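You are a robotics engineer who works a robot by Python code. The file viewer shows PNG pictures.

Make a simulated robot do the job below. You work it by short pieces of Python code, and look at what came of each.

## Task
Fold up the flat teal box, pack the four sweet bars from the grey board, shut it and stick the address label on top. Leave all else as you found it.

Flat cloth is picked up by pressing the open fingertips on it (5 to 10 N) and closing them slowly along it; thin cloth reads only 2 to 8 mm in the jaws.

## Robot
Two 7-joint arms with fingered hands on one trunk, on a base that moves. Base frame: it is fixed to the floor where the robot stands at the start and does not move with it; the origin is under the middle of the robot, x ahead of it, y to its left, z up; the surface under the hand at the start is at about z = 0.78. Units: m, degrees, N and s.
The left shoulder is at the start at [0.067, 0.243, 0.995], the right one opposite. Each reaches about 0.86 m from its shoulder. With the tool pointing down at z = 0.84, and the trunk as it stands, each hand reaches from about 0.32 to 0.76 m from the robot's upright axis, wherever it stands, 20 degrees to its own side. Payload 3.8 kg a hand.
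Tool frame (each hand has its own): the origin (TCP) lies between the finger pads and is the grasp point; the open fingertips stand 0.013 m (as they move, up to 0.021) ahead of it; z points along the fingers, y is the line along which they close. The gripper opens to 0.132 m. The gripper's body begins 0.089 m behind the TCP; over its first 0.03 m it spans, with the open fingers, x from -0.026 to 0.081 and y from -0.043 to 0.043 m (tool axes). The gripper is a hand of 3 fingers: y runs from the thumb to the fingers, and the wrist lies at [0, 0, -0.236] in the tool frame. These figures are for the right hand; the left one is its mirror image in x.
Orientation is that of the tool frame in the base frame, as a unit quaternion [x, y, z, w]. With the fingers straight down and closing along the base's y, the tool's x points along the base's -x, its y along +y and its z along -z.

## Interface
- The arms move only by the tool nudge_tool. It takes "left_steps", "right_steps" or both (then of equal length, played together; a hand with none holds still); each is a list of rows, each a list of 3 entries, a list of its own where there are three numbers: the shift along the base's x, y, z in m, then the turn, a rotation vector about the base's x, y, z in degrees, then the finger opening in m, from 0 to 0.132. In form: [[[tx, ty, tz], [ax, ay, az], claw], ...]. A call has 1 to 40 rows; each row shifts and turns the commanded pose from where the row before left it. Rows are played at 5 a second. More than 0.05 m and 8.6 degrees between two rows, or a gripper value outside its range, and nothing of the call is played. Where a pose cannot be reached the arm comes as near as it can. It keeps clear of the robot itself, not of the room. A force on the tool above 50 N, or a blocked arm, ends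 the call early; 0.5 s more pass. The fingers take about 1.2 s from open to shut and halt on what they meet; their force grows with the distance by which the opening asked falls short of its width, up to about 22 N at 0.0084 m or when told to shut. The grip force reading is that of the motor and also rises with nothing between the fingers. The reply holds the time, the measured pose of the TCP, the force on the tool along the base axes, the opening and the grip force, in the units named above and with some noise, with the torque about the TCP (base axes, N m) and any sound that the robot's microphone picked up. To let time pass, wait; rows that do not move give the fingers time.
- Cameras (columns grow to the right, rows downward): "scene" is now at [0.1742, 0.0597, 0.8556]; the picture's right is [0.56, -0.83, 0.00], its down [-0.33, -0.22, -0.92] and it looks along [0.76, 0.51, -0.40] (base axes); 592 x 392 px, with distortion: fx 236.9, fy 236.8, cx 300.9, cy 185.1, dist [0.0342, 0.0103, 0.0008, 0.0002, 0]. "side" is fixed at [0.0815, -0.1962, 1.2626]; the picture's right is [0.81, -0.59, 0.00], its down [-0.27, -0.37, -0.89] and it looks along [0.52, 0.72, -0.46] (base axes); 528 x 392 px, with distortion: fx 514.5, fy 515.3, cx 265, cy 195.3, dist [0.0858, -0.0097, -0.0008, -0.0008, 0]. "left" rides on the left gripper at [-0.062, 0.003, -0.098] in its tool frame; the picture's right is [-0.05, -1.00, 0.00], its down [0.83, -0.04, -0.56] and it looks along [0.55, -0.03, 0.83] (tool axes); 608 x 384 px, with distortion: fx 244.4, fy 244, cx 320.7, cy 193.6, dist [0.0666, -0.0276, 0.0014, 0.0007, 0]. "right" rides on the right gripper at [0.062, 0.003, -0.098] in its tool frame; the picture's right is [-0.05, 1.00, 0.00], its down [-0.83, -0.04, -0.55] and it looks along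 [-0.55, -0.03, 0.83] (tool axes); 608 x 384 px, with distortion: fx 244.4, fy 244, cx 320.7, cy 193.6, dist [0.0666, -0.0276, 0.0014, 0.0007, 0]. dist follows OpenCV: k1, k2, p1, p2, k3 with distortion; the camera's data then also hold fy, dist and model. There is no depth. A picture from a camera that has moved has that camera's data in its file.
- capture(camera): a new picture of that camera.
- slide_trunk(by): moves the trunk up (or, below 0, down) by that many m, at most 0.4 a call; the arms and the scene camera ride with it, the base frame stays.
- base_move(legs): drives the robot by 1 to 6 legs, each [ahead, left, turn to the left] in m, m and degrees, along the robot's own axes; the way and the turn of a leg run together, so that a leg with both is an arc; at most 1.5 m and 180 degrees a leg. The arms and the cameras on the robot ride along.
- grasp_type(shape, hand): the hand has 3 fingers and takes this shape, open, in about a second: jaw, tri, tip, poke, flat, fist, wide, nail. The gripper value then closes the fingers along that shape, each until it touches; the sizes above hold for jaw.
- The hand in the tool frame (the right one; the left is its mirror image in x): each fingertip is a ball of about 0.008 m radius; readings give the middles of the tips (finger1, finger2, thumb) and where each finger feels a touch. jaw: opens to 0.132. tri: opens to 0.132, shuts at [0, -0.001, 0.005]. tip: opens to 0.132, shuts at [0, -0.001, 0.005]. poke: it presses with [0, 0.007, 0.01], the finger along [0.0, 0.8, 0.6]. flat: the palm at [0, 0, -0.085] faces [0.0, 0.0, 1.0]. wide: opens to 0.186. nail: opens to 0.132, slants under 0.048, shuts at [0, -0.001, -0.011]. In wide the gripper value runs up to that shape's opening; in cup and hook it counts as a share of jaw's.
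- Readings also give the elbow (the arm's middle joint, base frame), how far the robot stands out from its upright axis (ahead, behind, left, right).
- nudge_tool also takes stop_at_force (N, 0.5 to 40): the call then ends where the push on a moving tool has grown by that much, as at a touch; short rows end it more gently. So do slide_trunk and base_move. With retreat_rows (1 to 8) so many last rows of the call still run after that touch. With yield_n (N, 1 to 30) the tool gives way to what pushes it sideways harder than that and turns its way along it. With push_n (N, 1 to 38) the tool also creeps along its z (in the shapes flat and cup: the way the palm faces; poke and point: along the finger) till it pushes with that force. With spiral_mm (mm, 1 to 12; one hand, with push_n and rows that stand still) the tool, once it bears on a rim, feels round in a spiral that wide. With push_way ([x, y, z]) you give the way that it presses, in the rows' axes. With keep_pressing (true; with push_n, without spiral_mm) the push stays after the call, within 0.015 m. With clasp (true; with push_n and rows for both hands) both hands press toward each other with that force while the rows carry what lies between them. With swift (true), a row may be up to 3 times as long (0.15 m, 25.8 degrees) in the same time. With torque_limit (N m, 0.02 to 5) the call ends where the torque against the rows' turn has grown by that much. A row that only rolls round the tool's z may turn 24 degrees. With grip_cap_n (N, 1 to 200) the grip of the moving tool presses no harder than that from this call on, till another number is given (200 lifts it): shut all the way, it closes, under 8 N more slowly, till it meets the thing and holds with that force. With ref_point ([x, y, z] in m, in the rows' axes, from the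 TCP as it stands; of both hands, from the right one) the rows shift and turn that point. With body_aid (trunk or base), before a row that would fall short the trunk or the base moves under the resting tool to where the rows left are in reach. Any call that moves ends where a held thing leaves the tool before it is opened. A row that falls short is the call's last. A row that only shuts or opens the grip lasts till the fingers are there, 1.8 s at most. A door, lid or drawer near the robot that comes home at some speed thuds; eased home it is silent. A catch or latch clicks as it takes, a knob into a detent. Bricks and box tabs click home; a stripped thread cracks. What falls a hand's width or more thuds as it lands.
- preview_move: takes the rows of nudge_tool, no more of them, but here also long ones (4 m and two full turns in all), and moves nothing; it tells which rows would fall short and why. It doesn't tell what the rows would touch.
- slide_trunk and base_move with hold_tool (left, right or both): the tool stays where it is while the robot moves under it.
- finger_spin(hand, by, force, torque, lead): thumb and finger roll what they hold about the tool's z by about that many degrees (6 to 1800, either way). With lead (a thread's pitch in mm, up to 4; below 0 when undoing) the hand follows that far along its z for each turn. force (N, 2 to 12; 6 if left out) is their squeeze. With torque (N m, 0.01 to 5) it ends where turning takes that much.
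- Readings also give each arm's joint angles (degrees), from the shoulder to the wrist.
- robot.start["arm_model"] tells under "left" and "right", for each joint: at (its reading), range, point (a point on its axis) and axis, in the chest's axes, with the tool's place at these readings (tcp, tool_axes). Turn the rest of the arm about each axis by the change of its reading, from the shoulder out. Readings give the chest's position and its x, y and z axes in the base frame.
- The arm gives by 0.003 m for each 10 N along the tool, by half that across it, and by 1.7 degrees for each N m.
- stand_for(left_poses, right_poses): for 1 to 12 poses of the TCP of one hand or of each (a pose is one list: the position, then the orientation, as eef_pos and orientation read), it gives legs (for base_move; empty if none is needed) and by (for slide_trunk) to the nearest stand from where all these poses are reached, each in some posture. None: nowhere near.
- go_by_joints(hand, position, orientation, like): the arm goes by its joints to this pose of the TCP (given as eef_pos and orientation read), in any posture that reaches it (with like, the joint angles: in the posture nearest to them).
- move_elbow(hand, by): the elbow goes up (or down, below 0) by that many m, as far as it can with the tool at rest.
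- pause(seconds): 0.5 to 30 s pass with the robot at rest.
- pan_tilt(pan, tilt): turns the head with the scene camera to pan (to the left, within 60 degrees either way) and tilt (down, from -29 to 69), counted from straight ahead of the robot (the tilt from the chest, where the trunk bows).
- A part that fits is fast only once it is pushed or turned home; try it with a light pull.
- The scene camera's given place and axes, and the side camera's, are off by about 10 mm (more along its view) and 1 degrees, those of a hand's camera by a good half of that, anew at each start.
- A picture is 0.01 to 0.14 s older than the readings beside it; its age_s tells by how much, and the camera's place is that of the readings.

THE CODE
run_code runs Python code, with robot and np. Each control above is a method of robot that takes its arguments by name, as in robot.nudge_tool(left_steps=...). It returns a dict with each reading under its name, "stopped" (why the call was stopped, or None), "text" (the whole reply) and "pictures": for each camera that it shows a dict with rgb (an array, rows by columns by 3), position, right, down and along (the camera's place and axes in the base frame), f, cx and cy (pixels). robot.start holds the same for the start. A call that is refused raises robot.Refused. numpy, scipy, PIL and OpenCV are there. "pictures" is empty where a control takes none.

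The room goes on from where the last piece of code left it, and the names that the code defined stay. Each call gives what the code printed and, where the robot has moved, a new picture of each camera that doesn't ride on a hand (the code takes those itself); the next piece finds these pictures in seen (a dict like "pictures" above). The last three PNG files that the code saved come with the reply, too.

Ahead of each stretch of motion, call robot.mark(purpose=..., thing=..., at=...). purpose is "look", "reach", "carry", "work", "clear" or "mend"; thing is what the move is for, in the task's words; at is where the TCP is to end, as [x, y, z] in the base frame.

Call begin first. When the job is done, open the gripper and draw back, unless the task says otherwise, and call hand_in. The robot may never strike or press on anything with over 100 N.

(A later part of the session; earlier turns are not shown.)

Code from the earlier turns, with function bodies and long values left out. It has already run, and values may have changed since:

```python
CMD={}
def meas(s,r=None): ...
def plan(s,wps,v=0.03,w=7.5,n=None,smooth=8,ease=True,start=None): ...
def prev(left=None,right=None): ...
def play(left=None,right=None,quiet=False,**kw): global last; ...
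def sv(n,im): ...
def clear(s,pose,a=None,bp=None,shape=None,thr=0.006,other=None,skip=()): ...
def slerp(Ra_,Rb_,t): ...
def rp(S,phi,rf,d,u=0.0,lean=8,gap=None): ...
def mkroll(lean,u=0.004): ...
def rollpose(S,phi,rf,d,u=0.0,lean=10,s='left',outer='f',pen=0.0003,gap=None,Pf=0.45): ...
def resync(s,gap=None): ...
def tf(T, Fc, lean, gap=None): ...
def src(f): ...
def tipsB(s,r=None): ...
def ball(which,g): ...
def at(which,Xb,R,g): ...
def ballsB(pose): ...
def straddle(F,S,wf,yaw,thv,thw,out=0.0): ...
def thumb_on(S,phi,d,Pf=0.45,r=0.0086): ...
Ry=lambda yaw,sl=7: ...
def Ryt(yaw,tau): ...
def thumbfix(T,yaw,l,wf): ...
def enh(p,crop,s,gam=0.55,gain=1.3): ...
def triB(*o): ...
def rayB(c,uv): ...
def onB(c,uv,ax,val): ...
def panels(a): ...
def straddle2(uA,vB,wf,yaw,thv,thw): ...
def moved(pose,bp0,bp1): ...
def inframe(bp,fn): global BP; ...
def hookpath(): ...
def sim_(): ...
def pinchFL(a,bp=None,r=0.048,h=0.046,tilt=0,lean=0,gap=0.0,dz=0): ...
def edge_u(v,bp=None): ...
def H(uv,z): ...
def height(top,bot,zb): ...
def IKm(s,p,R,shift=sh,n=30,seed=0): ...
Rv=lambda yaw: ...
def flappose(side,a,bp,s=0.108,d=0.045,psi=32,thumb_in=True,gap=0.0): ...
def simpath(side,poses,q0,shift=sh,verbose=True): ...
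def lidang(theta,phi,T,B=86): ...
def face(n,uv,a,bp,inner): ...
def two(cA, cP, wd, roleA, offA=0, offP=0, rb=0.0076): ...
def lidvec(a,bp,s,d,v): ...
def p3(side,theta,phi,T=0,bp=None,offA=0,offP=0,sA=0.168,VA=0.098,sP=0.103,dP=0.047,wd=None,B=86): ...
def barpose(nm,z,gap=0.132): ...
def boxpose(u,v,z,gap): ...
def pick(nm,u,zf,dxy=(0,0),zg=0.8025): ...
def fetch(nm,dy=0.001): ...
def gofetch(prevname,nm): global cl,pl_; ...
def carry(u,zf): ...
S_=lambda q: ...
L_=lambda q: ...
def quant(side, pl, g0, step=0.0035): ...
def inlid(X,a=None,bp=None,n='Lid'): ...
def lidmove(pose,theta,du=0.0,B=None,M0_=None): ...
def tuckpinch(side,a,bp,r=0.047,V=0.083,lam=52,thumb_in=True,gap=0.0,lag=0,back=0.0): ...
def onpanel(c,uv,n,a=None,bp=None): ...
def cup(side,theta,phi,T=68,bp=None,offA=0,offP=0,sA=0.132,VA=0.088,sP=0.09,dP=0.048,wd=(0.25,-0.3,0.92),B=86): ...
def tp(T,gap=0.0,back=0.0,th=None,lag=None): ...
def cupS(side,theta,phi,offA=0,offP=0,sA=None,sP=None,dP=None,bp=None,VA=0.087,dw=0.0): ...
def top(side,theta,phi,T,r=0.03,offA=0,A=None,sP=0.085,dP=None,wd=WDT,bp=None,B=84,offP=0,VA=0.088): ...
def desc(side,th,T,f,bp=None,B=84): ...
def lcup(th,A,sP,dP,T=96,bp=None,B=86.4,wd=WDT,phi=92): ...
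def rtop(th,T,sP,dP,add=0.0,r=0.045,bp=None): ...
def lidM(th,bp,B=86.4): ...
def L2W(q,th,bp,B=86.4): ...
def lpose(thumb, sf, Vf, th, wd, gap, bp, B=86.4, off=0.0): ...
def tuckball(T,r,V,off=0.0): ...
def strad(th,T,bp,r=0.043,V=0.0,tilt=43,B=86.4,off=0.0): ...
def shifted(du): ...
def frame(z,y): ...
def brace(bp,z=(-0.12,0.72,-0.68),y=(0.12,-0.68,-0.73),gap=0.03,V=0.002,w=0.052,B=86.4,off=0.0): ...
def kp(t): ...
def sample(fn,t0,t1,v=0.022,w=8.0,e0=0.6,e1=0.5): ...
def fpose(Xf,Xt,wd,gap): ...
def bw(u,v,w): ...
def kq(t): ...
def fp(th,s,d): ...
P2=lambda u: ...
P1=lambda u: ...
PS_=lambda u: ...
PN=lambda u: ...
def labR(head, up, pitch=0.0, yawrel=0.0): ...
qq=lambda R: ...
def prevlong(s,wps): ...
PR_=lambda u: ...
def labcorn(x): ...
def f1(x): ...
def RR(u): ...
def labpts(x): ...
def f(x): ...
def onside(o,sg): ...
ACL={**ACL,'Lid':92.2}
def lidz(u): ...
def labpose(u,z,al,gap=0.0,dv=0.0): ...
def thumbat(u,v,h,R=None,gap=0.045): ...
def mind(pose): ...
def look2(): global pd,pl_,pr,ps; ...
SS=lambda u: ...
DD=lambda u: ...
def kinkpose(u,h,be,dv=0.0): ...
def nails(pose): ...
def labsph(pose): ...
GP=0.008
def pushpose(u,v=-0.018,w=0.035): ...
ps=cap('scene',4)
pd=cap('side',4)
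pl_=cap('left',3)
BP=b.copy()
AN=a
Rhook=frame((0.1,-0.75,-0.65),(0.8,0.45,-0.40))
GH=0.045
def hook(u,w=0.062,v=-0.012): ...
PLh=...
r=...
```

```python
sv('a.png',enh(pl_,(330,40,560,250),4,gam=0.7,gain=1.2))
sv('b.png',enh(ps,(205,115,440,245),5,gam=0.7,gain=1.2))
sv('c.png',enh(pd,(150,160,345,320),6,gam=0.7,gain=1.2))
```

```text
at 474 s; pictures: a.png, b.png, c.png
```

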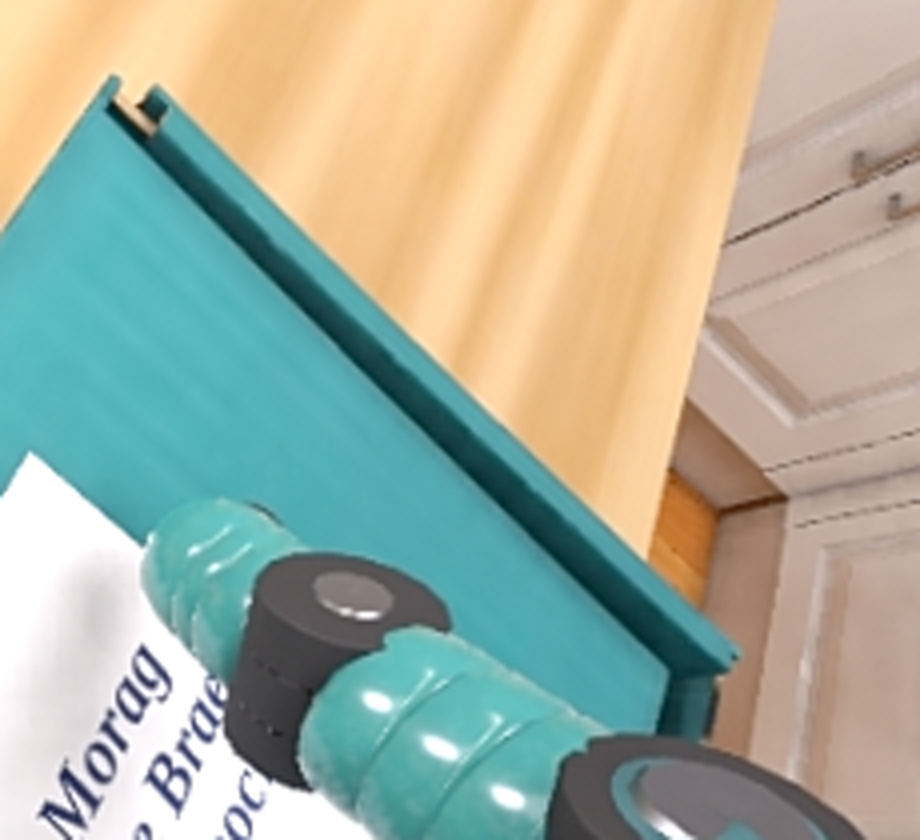

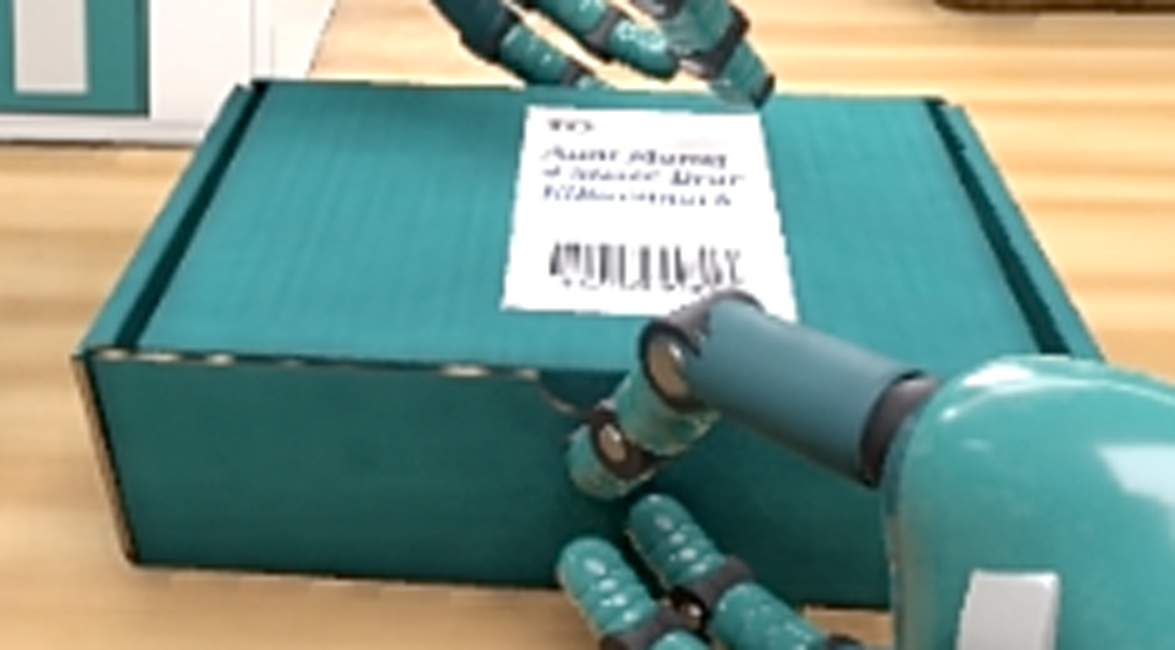

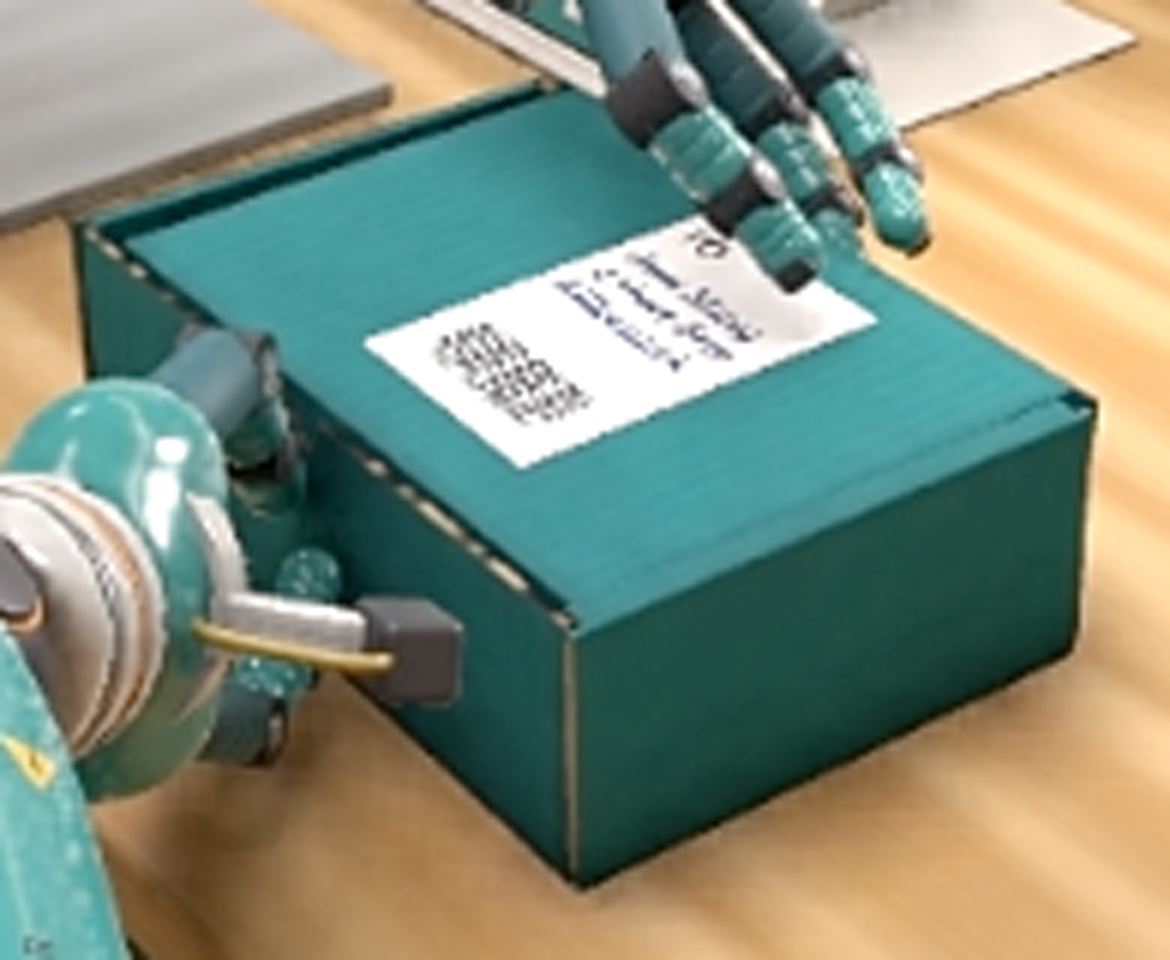

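```python
robot.mark(purpose='mend',thing='teal box (back wall leaning out)',at=[float(x) for x in hook(0.070,0.061)[0]])
pull=plan('left',[hook(0.070,0.061)],v=0.002,w=5,smooth=0,ease=False)
r=play(left=pull,stop_at_force=7)
print(r['right_contact_force'],r['right_eef_pos'],tipsB('left'),tipsB('right'))
look2()
sv('a.png',enh(pl_,(300,40,580,330),3,gam=0.7,gain=1.2))
sv('b.png',enh(ps,(205,115,440,245),5,gam=0.7,gain=1.2))
sv('c.png',enh(pd,(150,160,345,320),6,gam=0.7,gain=1.2))
```

```text
t 475.7 stopped None
left pos [0.5389, 0.3756, 0.8678] q [0.393, 0.818, -0.35, 0.233] F [11.8, 0.0, 0.6] gap 0.0468 grip 0.1 jaw J [70.0, 36.4, -58.2, 72.1, 104.3, -48.9, 69.2]
  >> left_touch: [-, [0.0153, 0.0298, 0.0049], -]
  >> right_touch: [-, -, [0.0049, -0.0131, 0.0138]]
  >> left joints allow a turn about the tool's z of: [240.0, -130.0]
  >> stops so far: 1
[-9.1, 0.5, 0.9] [0.3761, 0.3888, 0.8306] [[ 0.0887 -0.0215  0.0789]
 [ 0.0779 -0.0098  0.0609]
 [ 0.0315 -0.0428  0.0954]] [[-0.0984 -0.0215  0.0359]
 [-0.1146 -0.0043  0.0357]
 [-0.0998 -0.0077  0.0586]]
at 476 s; pictures: scene, side, a.png, b.png, c.png
```

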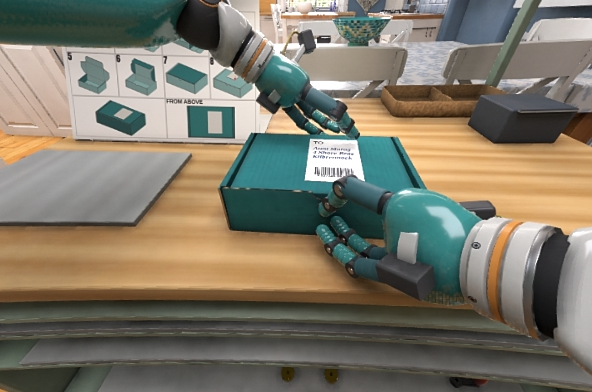

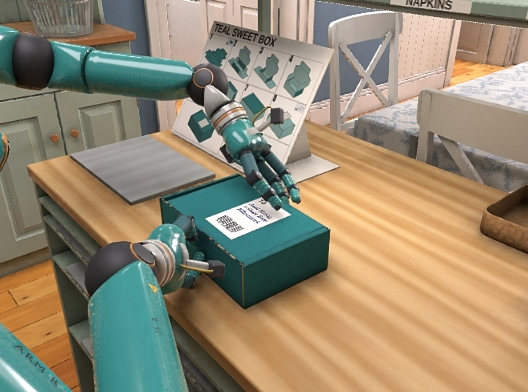

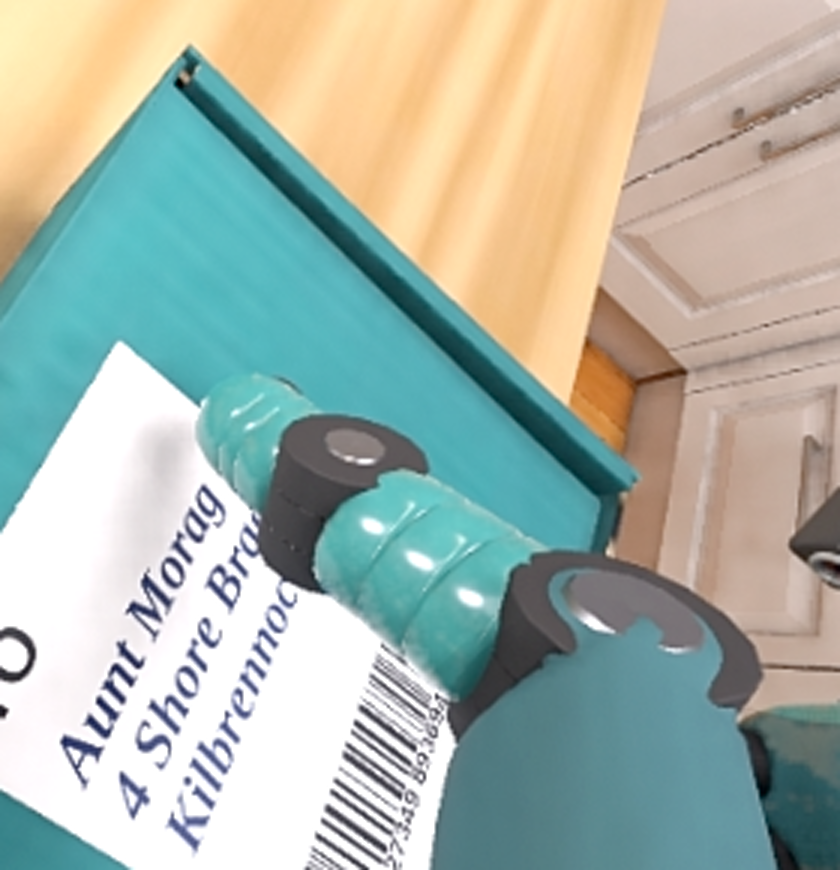

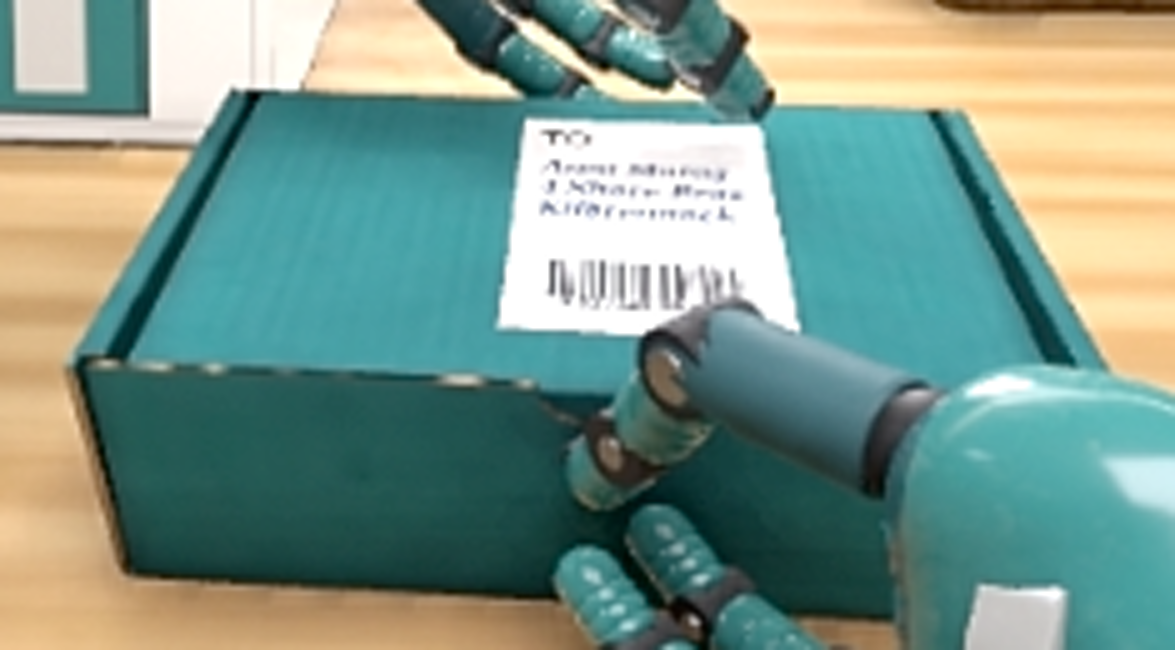

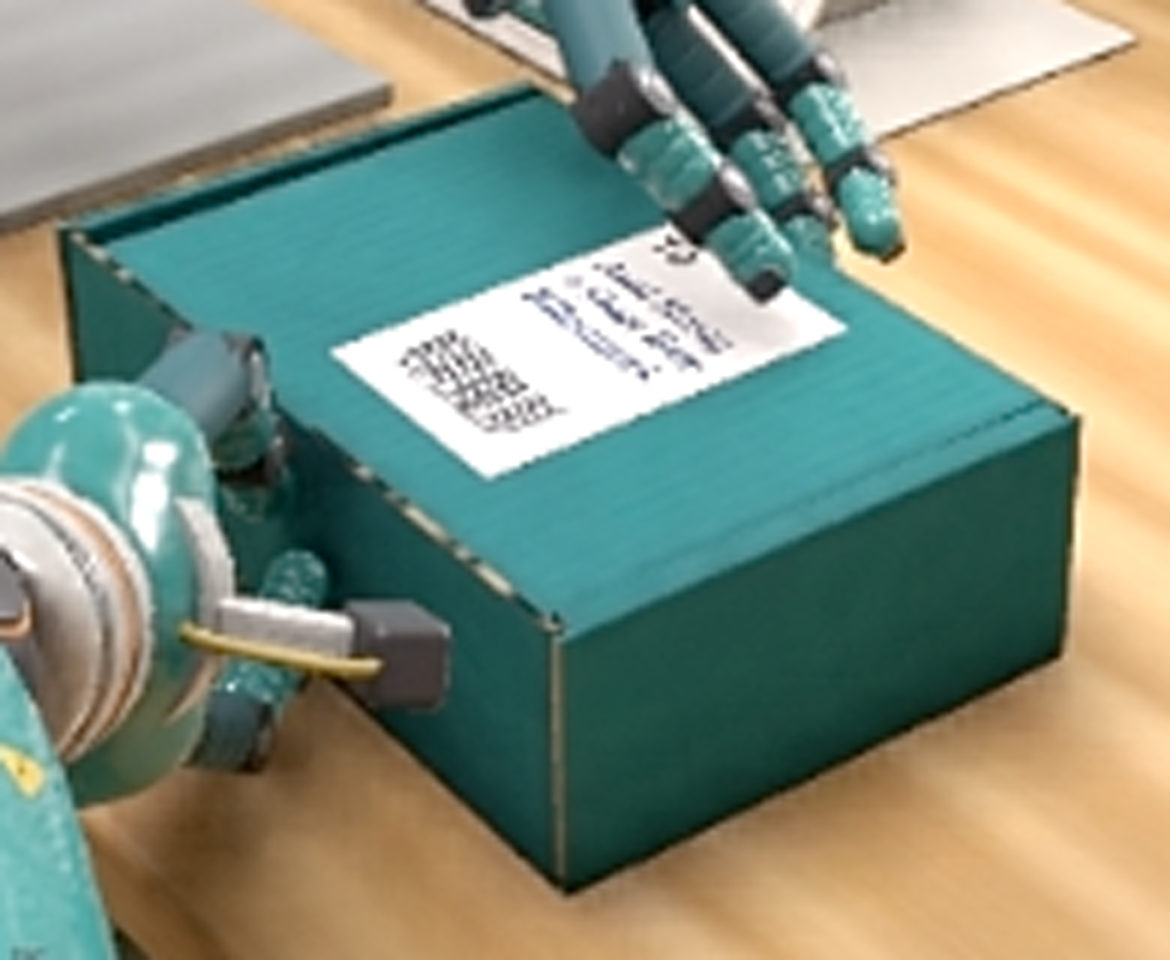

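```python
hl=hook(0.100,0.075)
pr0=CMD['right']
PLa=plan('left',[hook(0.092,0.062),hook(0.104,0.085)],v=0.008,w=5,smooth=4)
PRa=plan('right',[[pr0[0]+np.array([-0.022,-0.008,0.004]),pr0[1],GP]],v=0.008,w=5,smooth=0,n=len(PLa))
BP2=BP.copy(); BP2[0]-=0.009
for p in PRa: print(p[0].round(3),clear('right',p,ACL,BP2,thr=0.004))
prev(left=PLa,right=PRa)
robot.mark(purpose='clear',thing='teal box',at=[float(x) for x in PLa[-1][0]])
r=play(left=PLa,right=PRa)
look2()
sv('a.png',enh(pl_,(200,0,608,384),2,gam=0.7,gain=1.2))
sv('b.png',enh(ps,(205,115,440,245),5,gam=0.7,gain=1.2))
sv('c.png',enh(pd,(150,160,345,320),6,gam=0.7,gain=1.2))
```

```text
[0.379 0.389 0.831] ['F:thtip0 -2', 'T:thtip0 2']
[0.376 0.388 0.831] ['F:thtip0 1']
[0.373 0.387 0.832] []
[0.37  0.385 0.832] []
[0.367 0.384 0.833] []
[0.363 0.383 0.834] []
[0.36  0.382 0.834] []
[0.359 0.381 0.834] []
PREVIEW: every row is in reach
left fingertips at the last pose, as now bent (base frame): [[0.6, 0.378, 0.883], [0.589, 0.391, 0.865], [0.543, 0.357, 0.9]]
right fingertips at the last pose, as now bent (base frame): [[0.367, 0.371, 0.822], [0.351, 0.389, 0.822], [0.365, 0.386, 0.844]]
t 478.0 stopped None
left pos [0.5685, 0.3754, 0.891] q [0.39, 0.82, -0.353, 0.227] F [0.0, -0.1, 0.3] gap 0.0452 grip 0.1 jaw J [73.9, 33.1, -55.8, 62.6, 107.1, -54.4, 65.3]
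right pos [0.3586, 0.382, 0.835] q [0.777, -0.347, 0.214, -0.481] F [-0.6, -0.7, 0.0] gap 0.0081 grip 0.0 jaw J [27.8, 46.0, -57.3, 130.1, -6.5, -44.5, -130.3]
  >> left joints allow a turn about the tool's z of: [240.0, -110.0]
  >> right joints allow a turn about the tool's z of: [160.0, -130.0]
  >> stops so far: 1
at 478 s; pictures: scene, side, a.png, b.png, c.png
```

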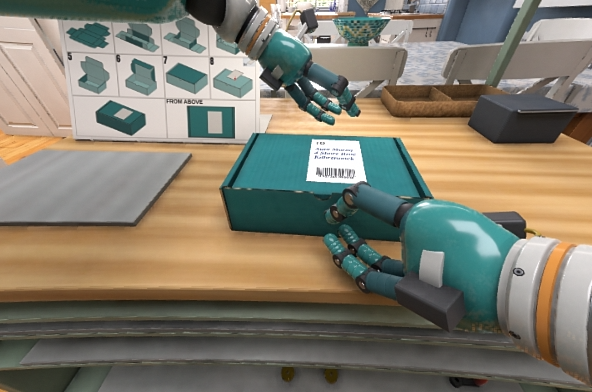

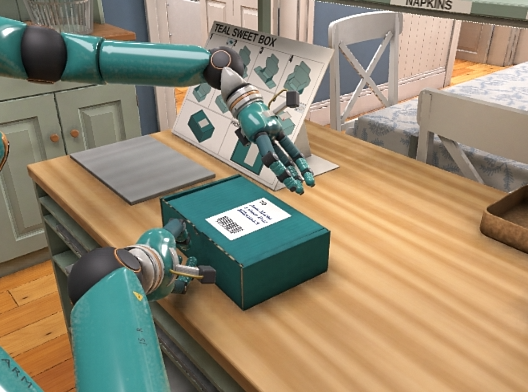

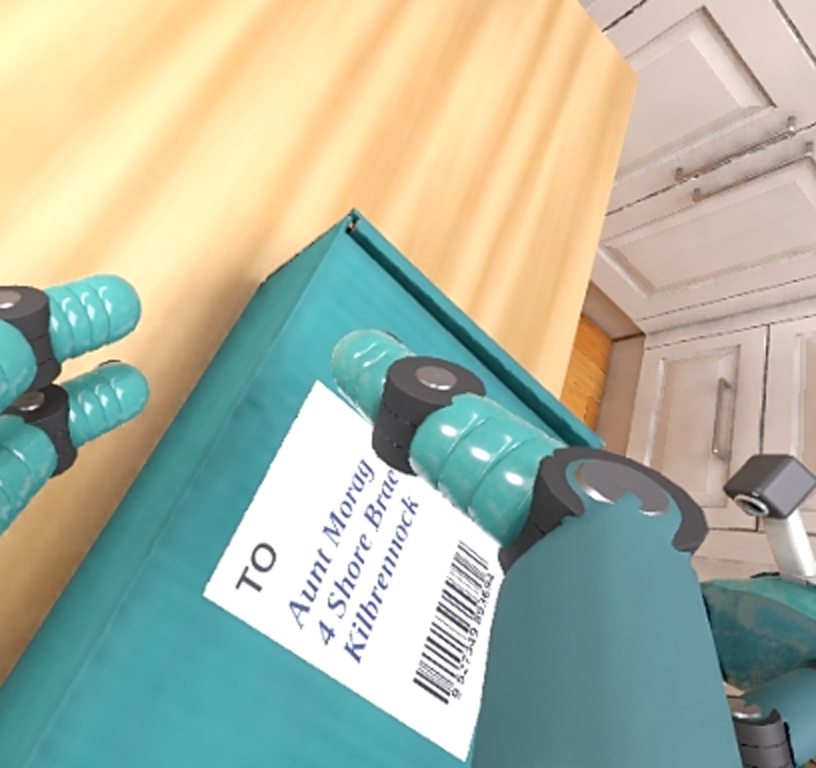

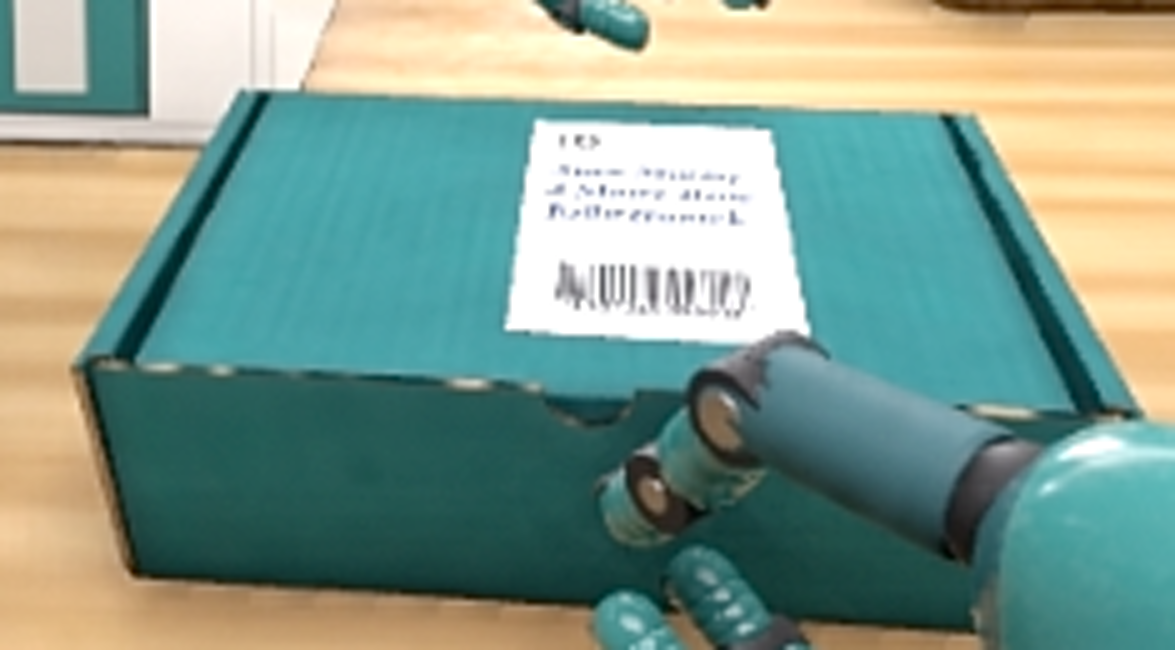

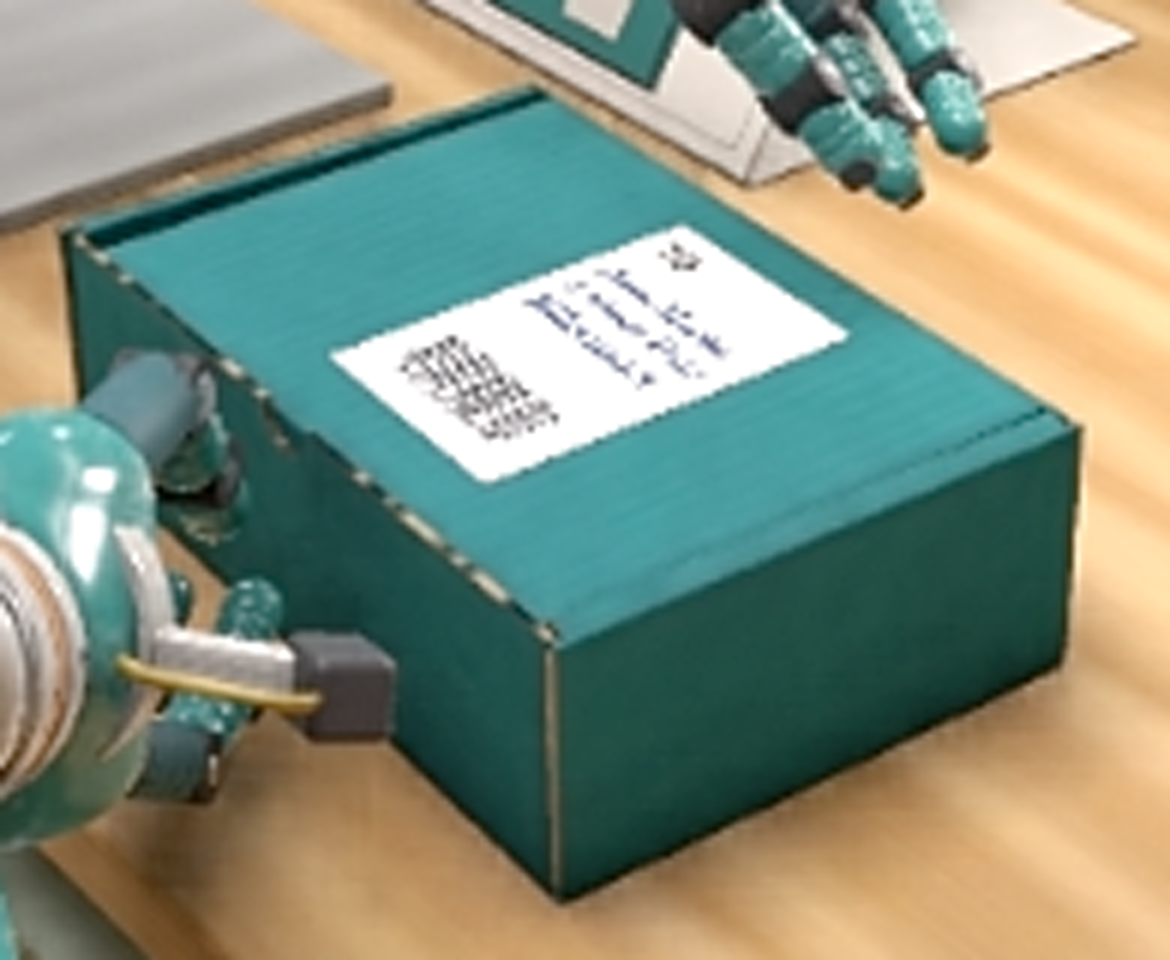

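```python
l0=CMD['left']; r0=CMD['right']
Rl_end=slerp(l0[1],np.array([[0.1537,0.9399,0.3049],[0.6506,0.136,-0.7472],[-0.7437,0.3132,-0.5906]]),0.0) 
PLb=plan('left',[[l0[0]+np.array([-0.005,0.005,0.04]),l0[1],0.06],[np.array([0.50,0.43,0.99]),l0[1],0.11],[np.array([0.43,0.50,1.02]),l0[1],0.132]],v=0.03,w=7,smooth=10)
PRb=plan('right',[[r0[0]+np.array([-0.01,-0.03,0.03]),r0[1],0.025],[np.array([0.345,0.27,0.93]),r0[1],0.09],[np.array([0.345,0.19,0.98]),r0[1],0.132]],v=0.03,w=7,smooth=10,n=len(PLb))
PLb=plan('left',[[l0[0]+np.array([-0.005,0.005,0.04]),l0[1],0.06],[np.array([0.50,0.43,0.99]),l0[1],0.11],[np.array([0.43,0.50,1.02]),l0[1],0.132]],v=0.03,w=7,smooth=10,n=len(PRb))
for a_,b_ in zip(PLb,PRb): print(a_[0].round(3),round(a_[2],3),clear('left',a_,ACL,BP2,thr=0.02,other=b_),'|',b_[0].round(3),round(b_[2],3),clear('right',b_,ACL,BP2,thr=0.02))
_=prev(left=PLb,right=PRb)
```

```text
[0.566 0.375 0.903] 0.05 [] | [0.356 0.372 0.844] 0.013 []
[0.562 0.379 0.928] 0.06 [] | [0.35  0.355 0.861] 0.023 []
[0.546 0.392 0.946] 0.073 [] | [0.348 0.334 0.879] 0.039 []
[0.529 0.406 0.962] 0.087 [] | [0.347 0.312 0.896] 0.056 []
[0.512 0.421 0.979] 0.101 [] | [0.346 0.291 0.913] 0.073 []
[0.494 0.436 0.993] 0.112 [] | [0.345 0.269 0.93 ] 0.09 []
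[0.475 0.455 1.001] 0.118 [] | [0.345 0.246 0.945] 0.103 []
[0.456 0.474 1.009] 0.124 [] | [0.345 0.223 0.96 ] 0.115 []
[0.439 0.491 1.016] 0.129 [] | [0.345 0.202 0.973] 0.126 []
[0.43 0.5  1.02] 0.132 [] | [0.345 0.19  0.98 ] 0.132 []
PREVIEW: right hand would fall short: row 6, 7, 8, 9 (row 6: joint 4, 7 at its end (1 is at the shoulder); short by 0.026 m and 0.0 degrees; another posture of the arm reaches the last pose; with body_aid the robot looks for a place from which the rows are in reach)
left fingertips at the last pose, as now bent (base frame): [[0.462, 0.505, 1.013], [0.447, 0.516, 0.997], [0.405, 0.483, 1.03]]
right fingertips at the last pose, as now bent (base frame): [[0.353, 0.18, 0.967], [0.337, 0.198, 0.967], [0.352, 0.196, 0.99]]
at 478 s; pictures: scene, side
```

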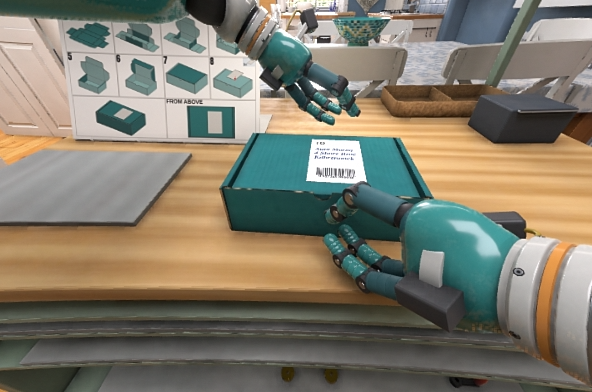

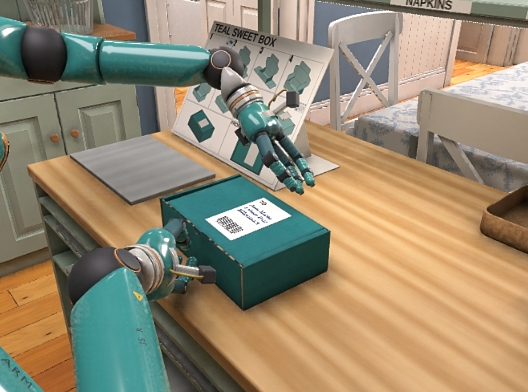

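```python
PRb=plan('right',[[r0[0]+np.array([-0.005,-0.03,0.035]),r0[1],0.025],[np.array([0.385,0.28,0.935]),r0[1],0.08],[np.array([0.43,0.14,0.96]),r0[1],0.132]],v=0.03,w=7,smooth=10)
PLb=plan('left',[[l0[0]+np.array([-0.005,0.005,0.04]),l0[1],0.06],[np.array([0.50,0.43,0.99]),l0[1],0.11],[np.array([0.43,0.50,1.02]),l0[1],0.132]],v=0.03,w=7,smooth=10,n=len(PRb))
bad=False
for a_,b_ in zip(PLb,PRb):
    c1=clear('left',a_,ACL,BP2,thr=0.015,other=b_); c2=clear('right',b_,ACL,BP2,thr=0.015)
    if c1 or c2: bad=True; print(a_[0].round(3),c1,b_[0].round(3),c2)
pv=prev(left=PLb,right=PRb)
if not bad and 'every row is in reach' in pv['text']:
    robot.mark(purpose='clear',thing='teal box',at=[float(x) for x in PLb[-1][0]])
    r=play(left=PLb,right=PRb)
    look2()
    sv('a.png',enh(ps,(0,0,592,392),2,gam=0.8,gain=1.1))
    sv('b.png',enh(ps,(205,115,450,255),5,gam=0.7,gain=1.2))
    sv('c.png',enh(pd,(150,160,345,320),6,gam=0.7,gain=1.2))
```

```text
PREVIEW: every row is in reach
left fingertips at the last pose, as now bent (base frame): [[0.462, 0.505, 1.013], [0.448, 0.516, 0.997], [0.405, 0.483, 1.031]]
right fingertips at the last pose, as now bent (base frame): [[0.438, 0.13, 0.947], [0.422, 0.148, 0.947], [0.437, 0.146, 0.97]]
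t 480.8 stopped None
left pos [0.4305, 0.5014, 1.0201] q [0.39, 0.82, -0.351, 0.229] F [0.2, 0.4, -0.2] gap 0.1321 grip 0.0 jaw J [65.7, 70.5, -46.5, 110.5, 113.8, -54.4, 83.9]
right pos [0.4307, 0.1399, 0.9602] q [0.777, -0.346, 0.213, -0.481] F [-0.7, 0.2, 0.2] gap 0.1281 grip 0.1 jaw J [28.8, 98.6, -43.1, 125.8, 19.3, 0.1, -118.0]
  >> left joints allow a turn about the tool's z of: [260.0, -120.0]
  >> right joints allow a turn about the tool's z of: [360.0, -230.0]
  >> stops so far: 1
at 481 s; pictures: scene, side, a.png, b.png, c.png
```

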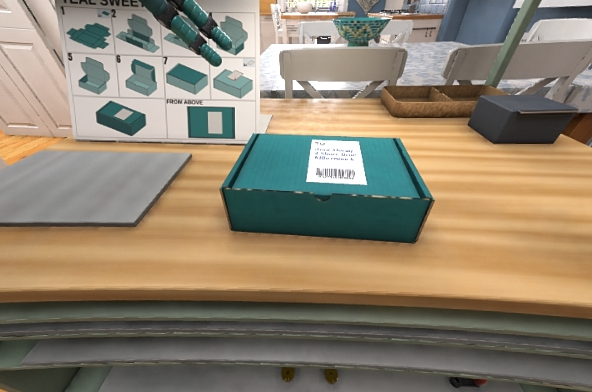

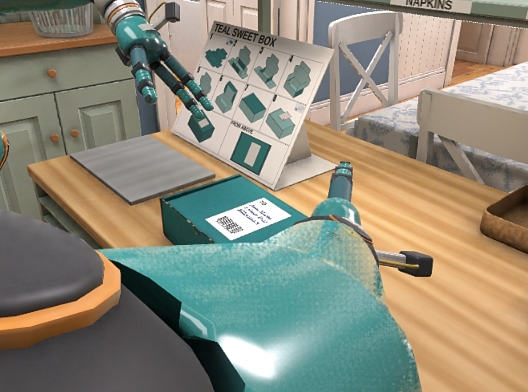

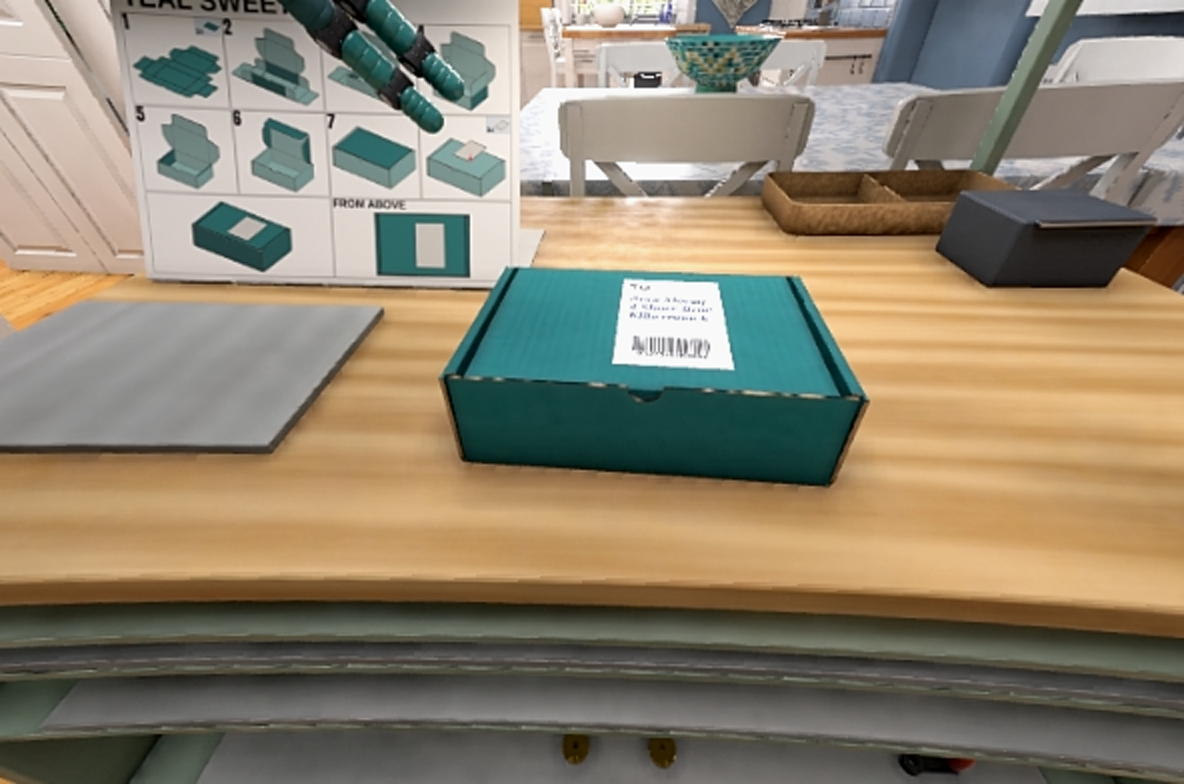

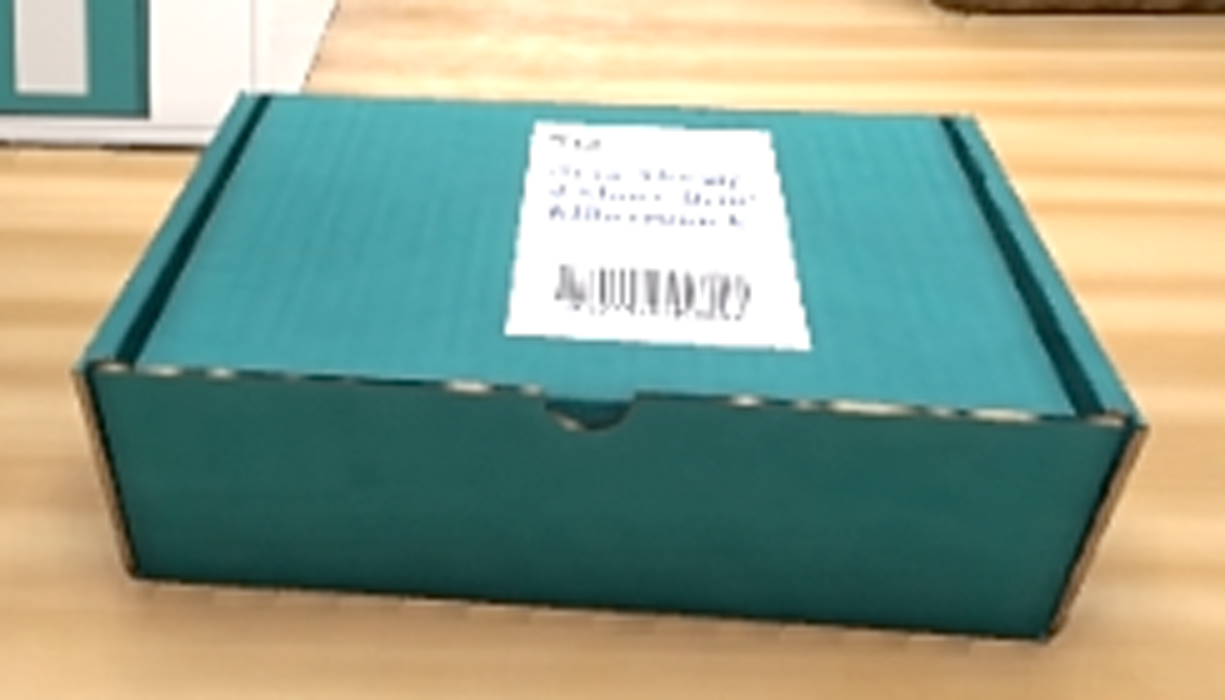

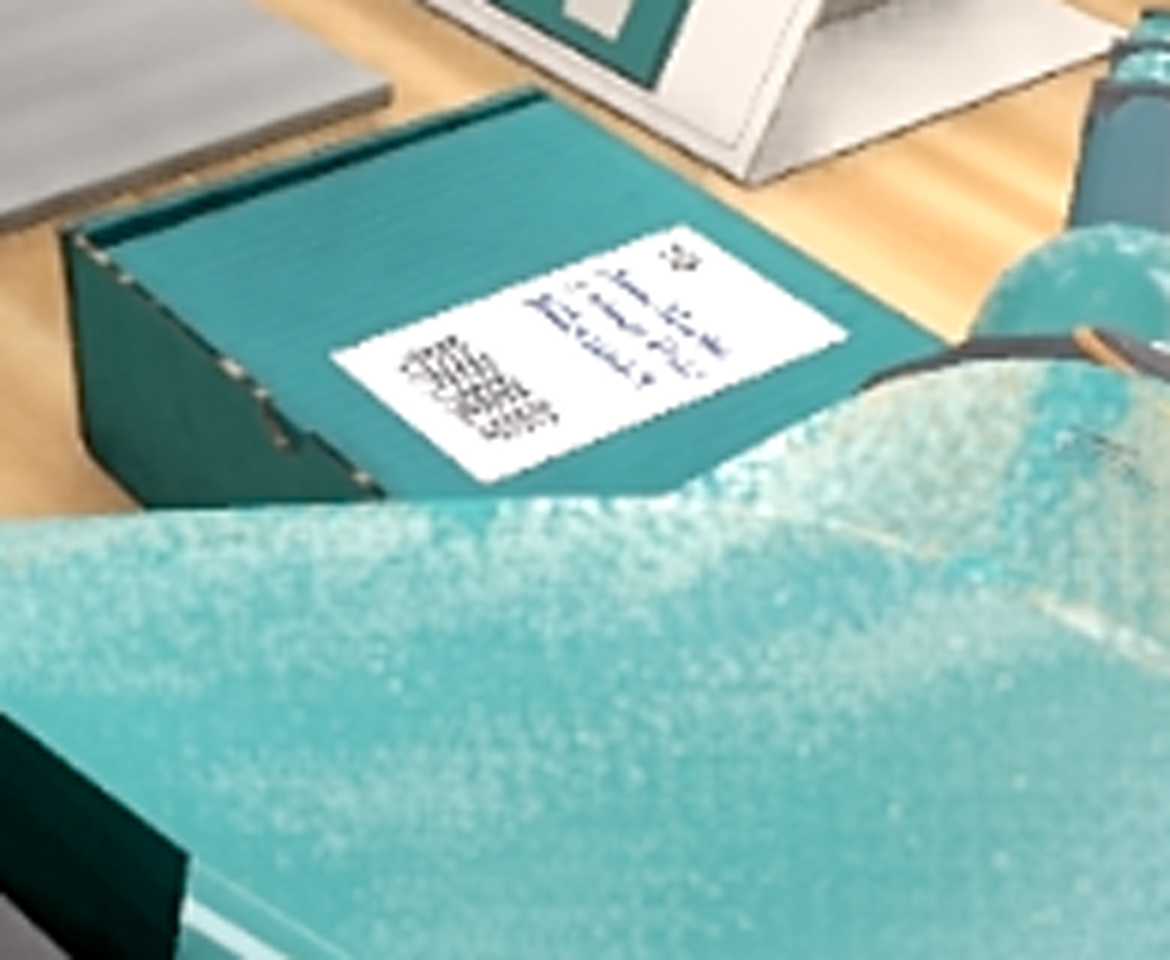

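Request:
hand_in()

```text
Handed in.
```

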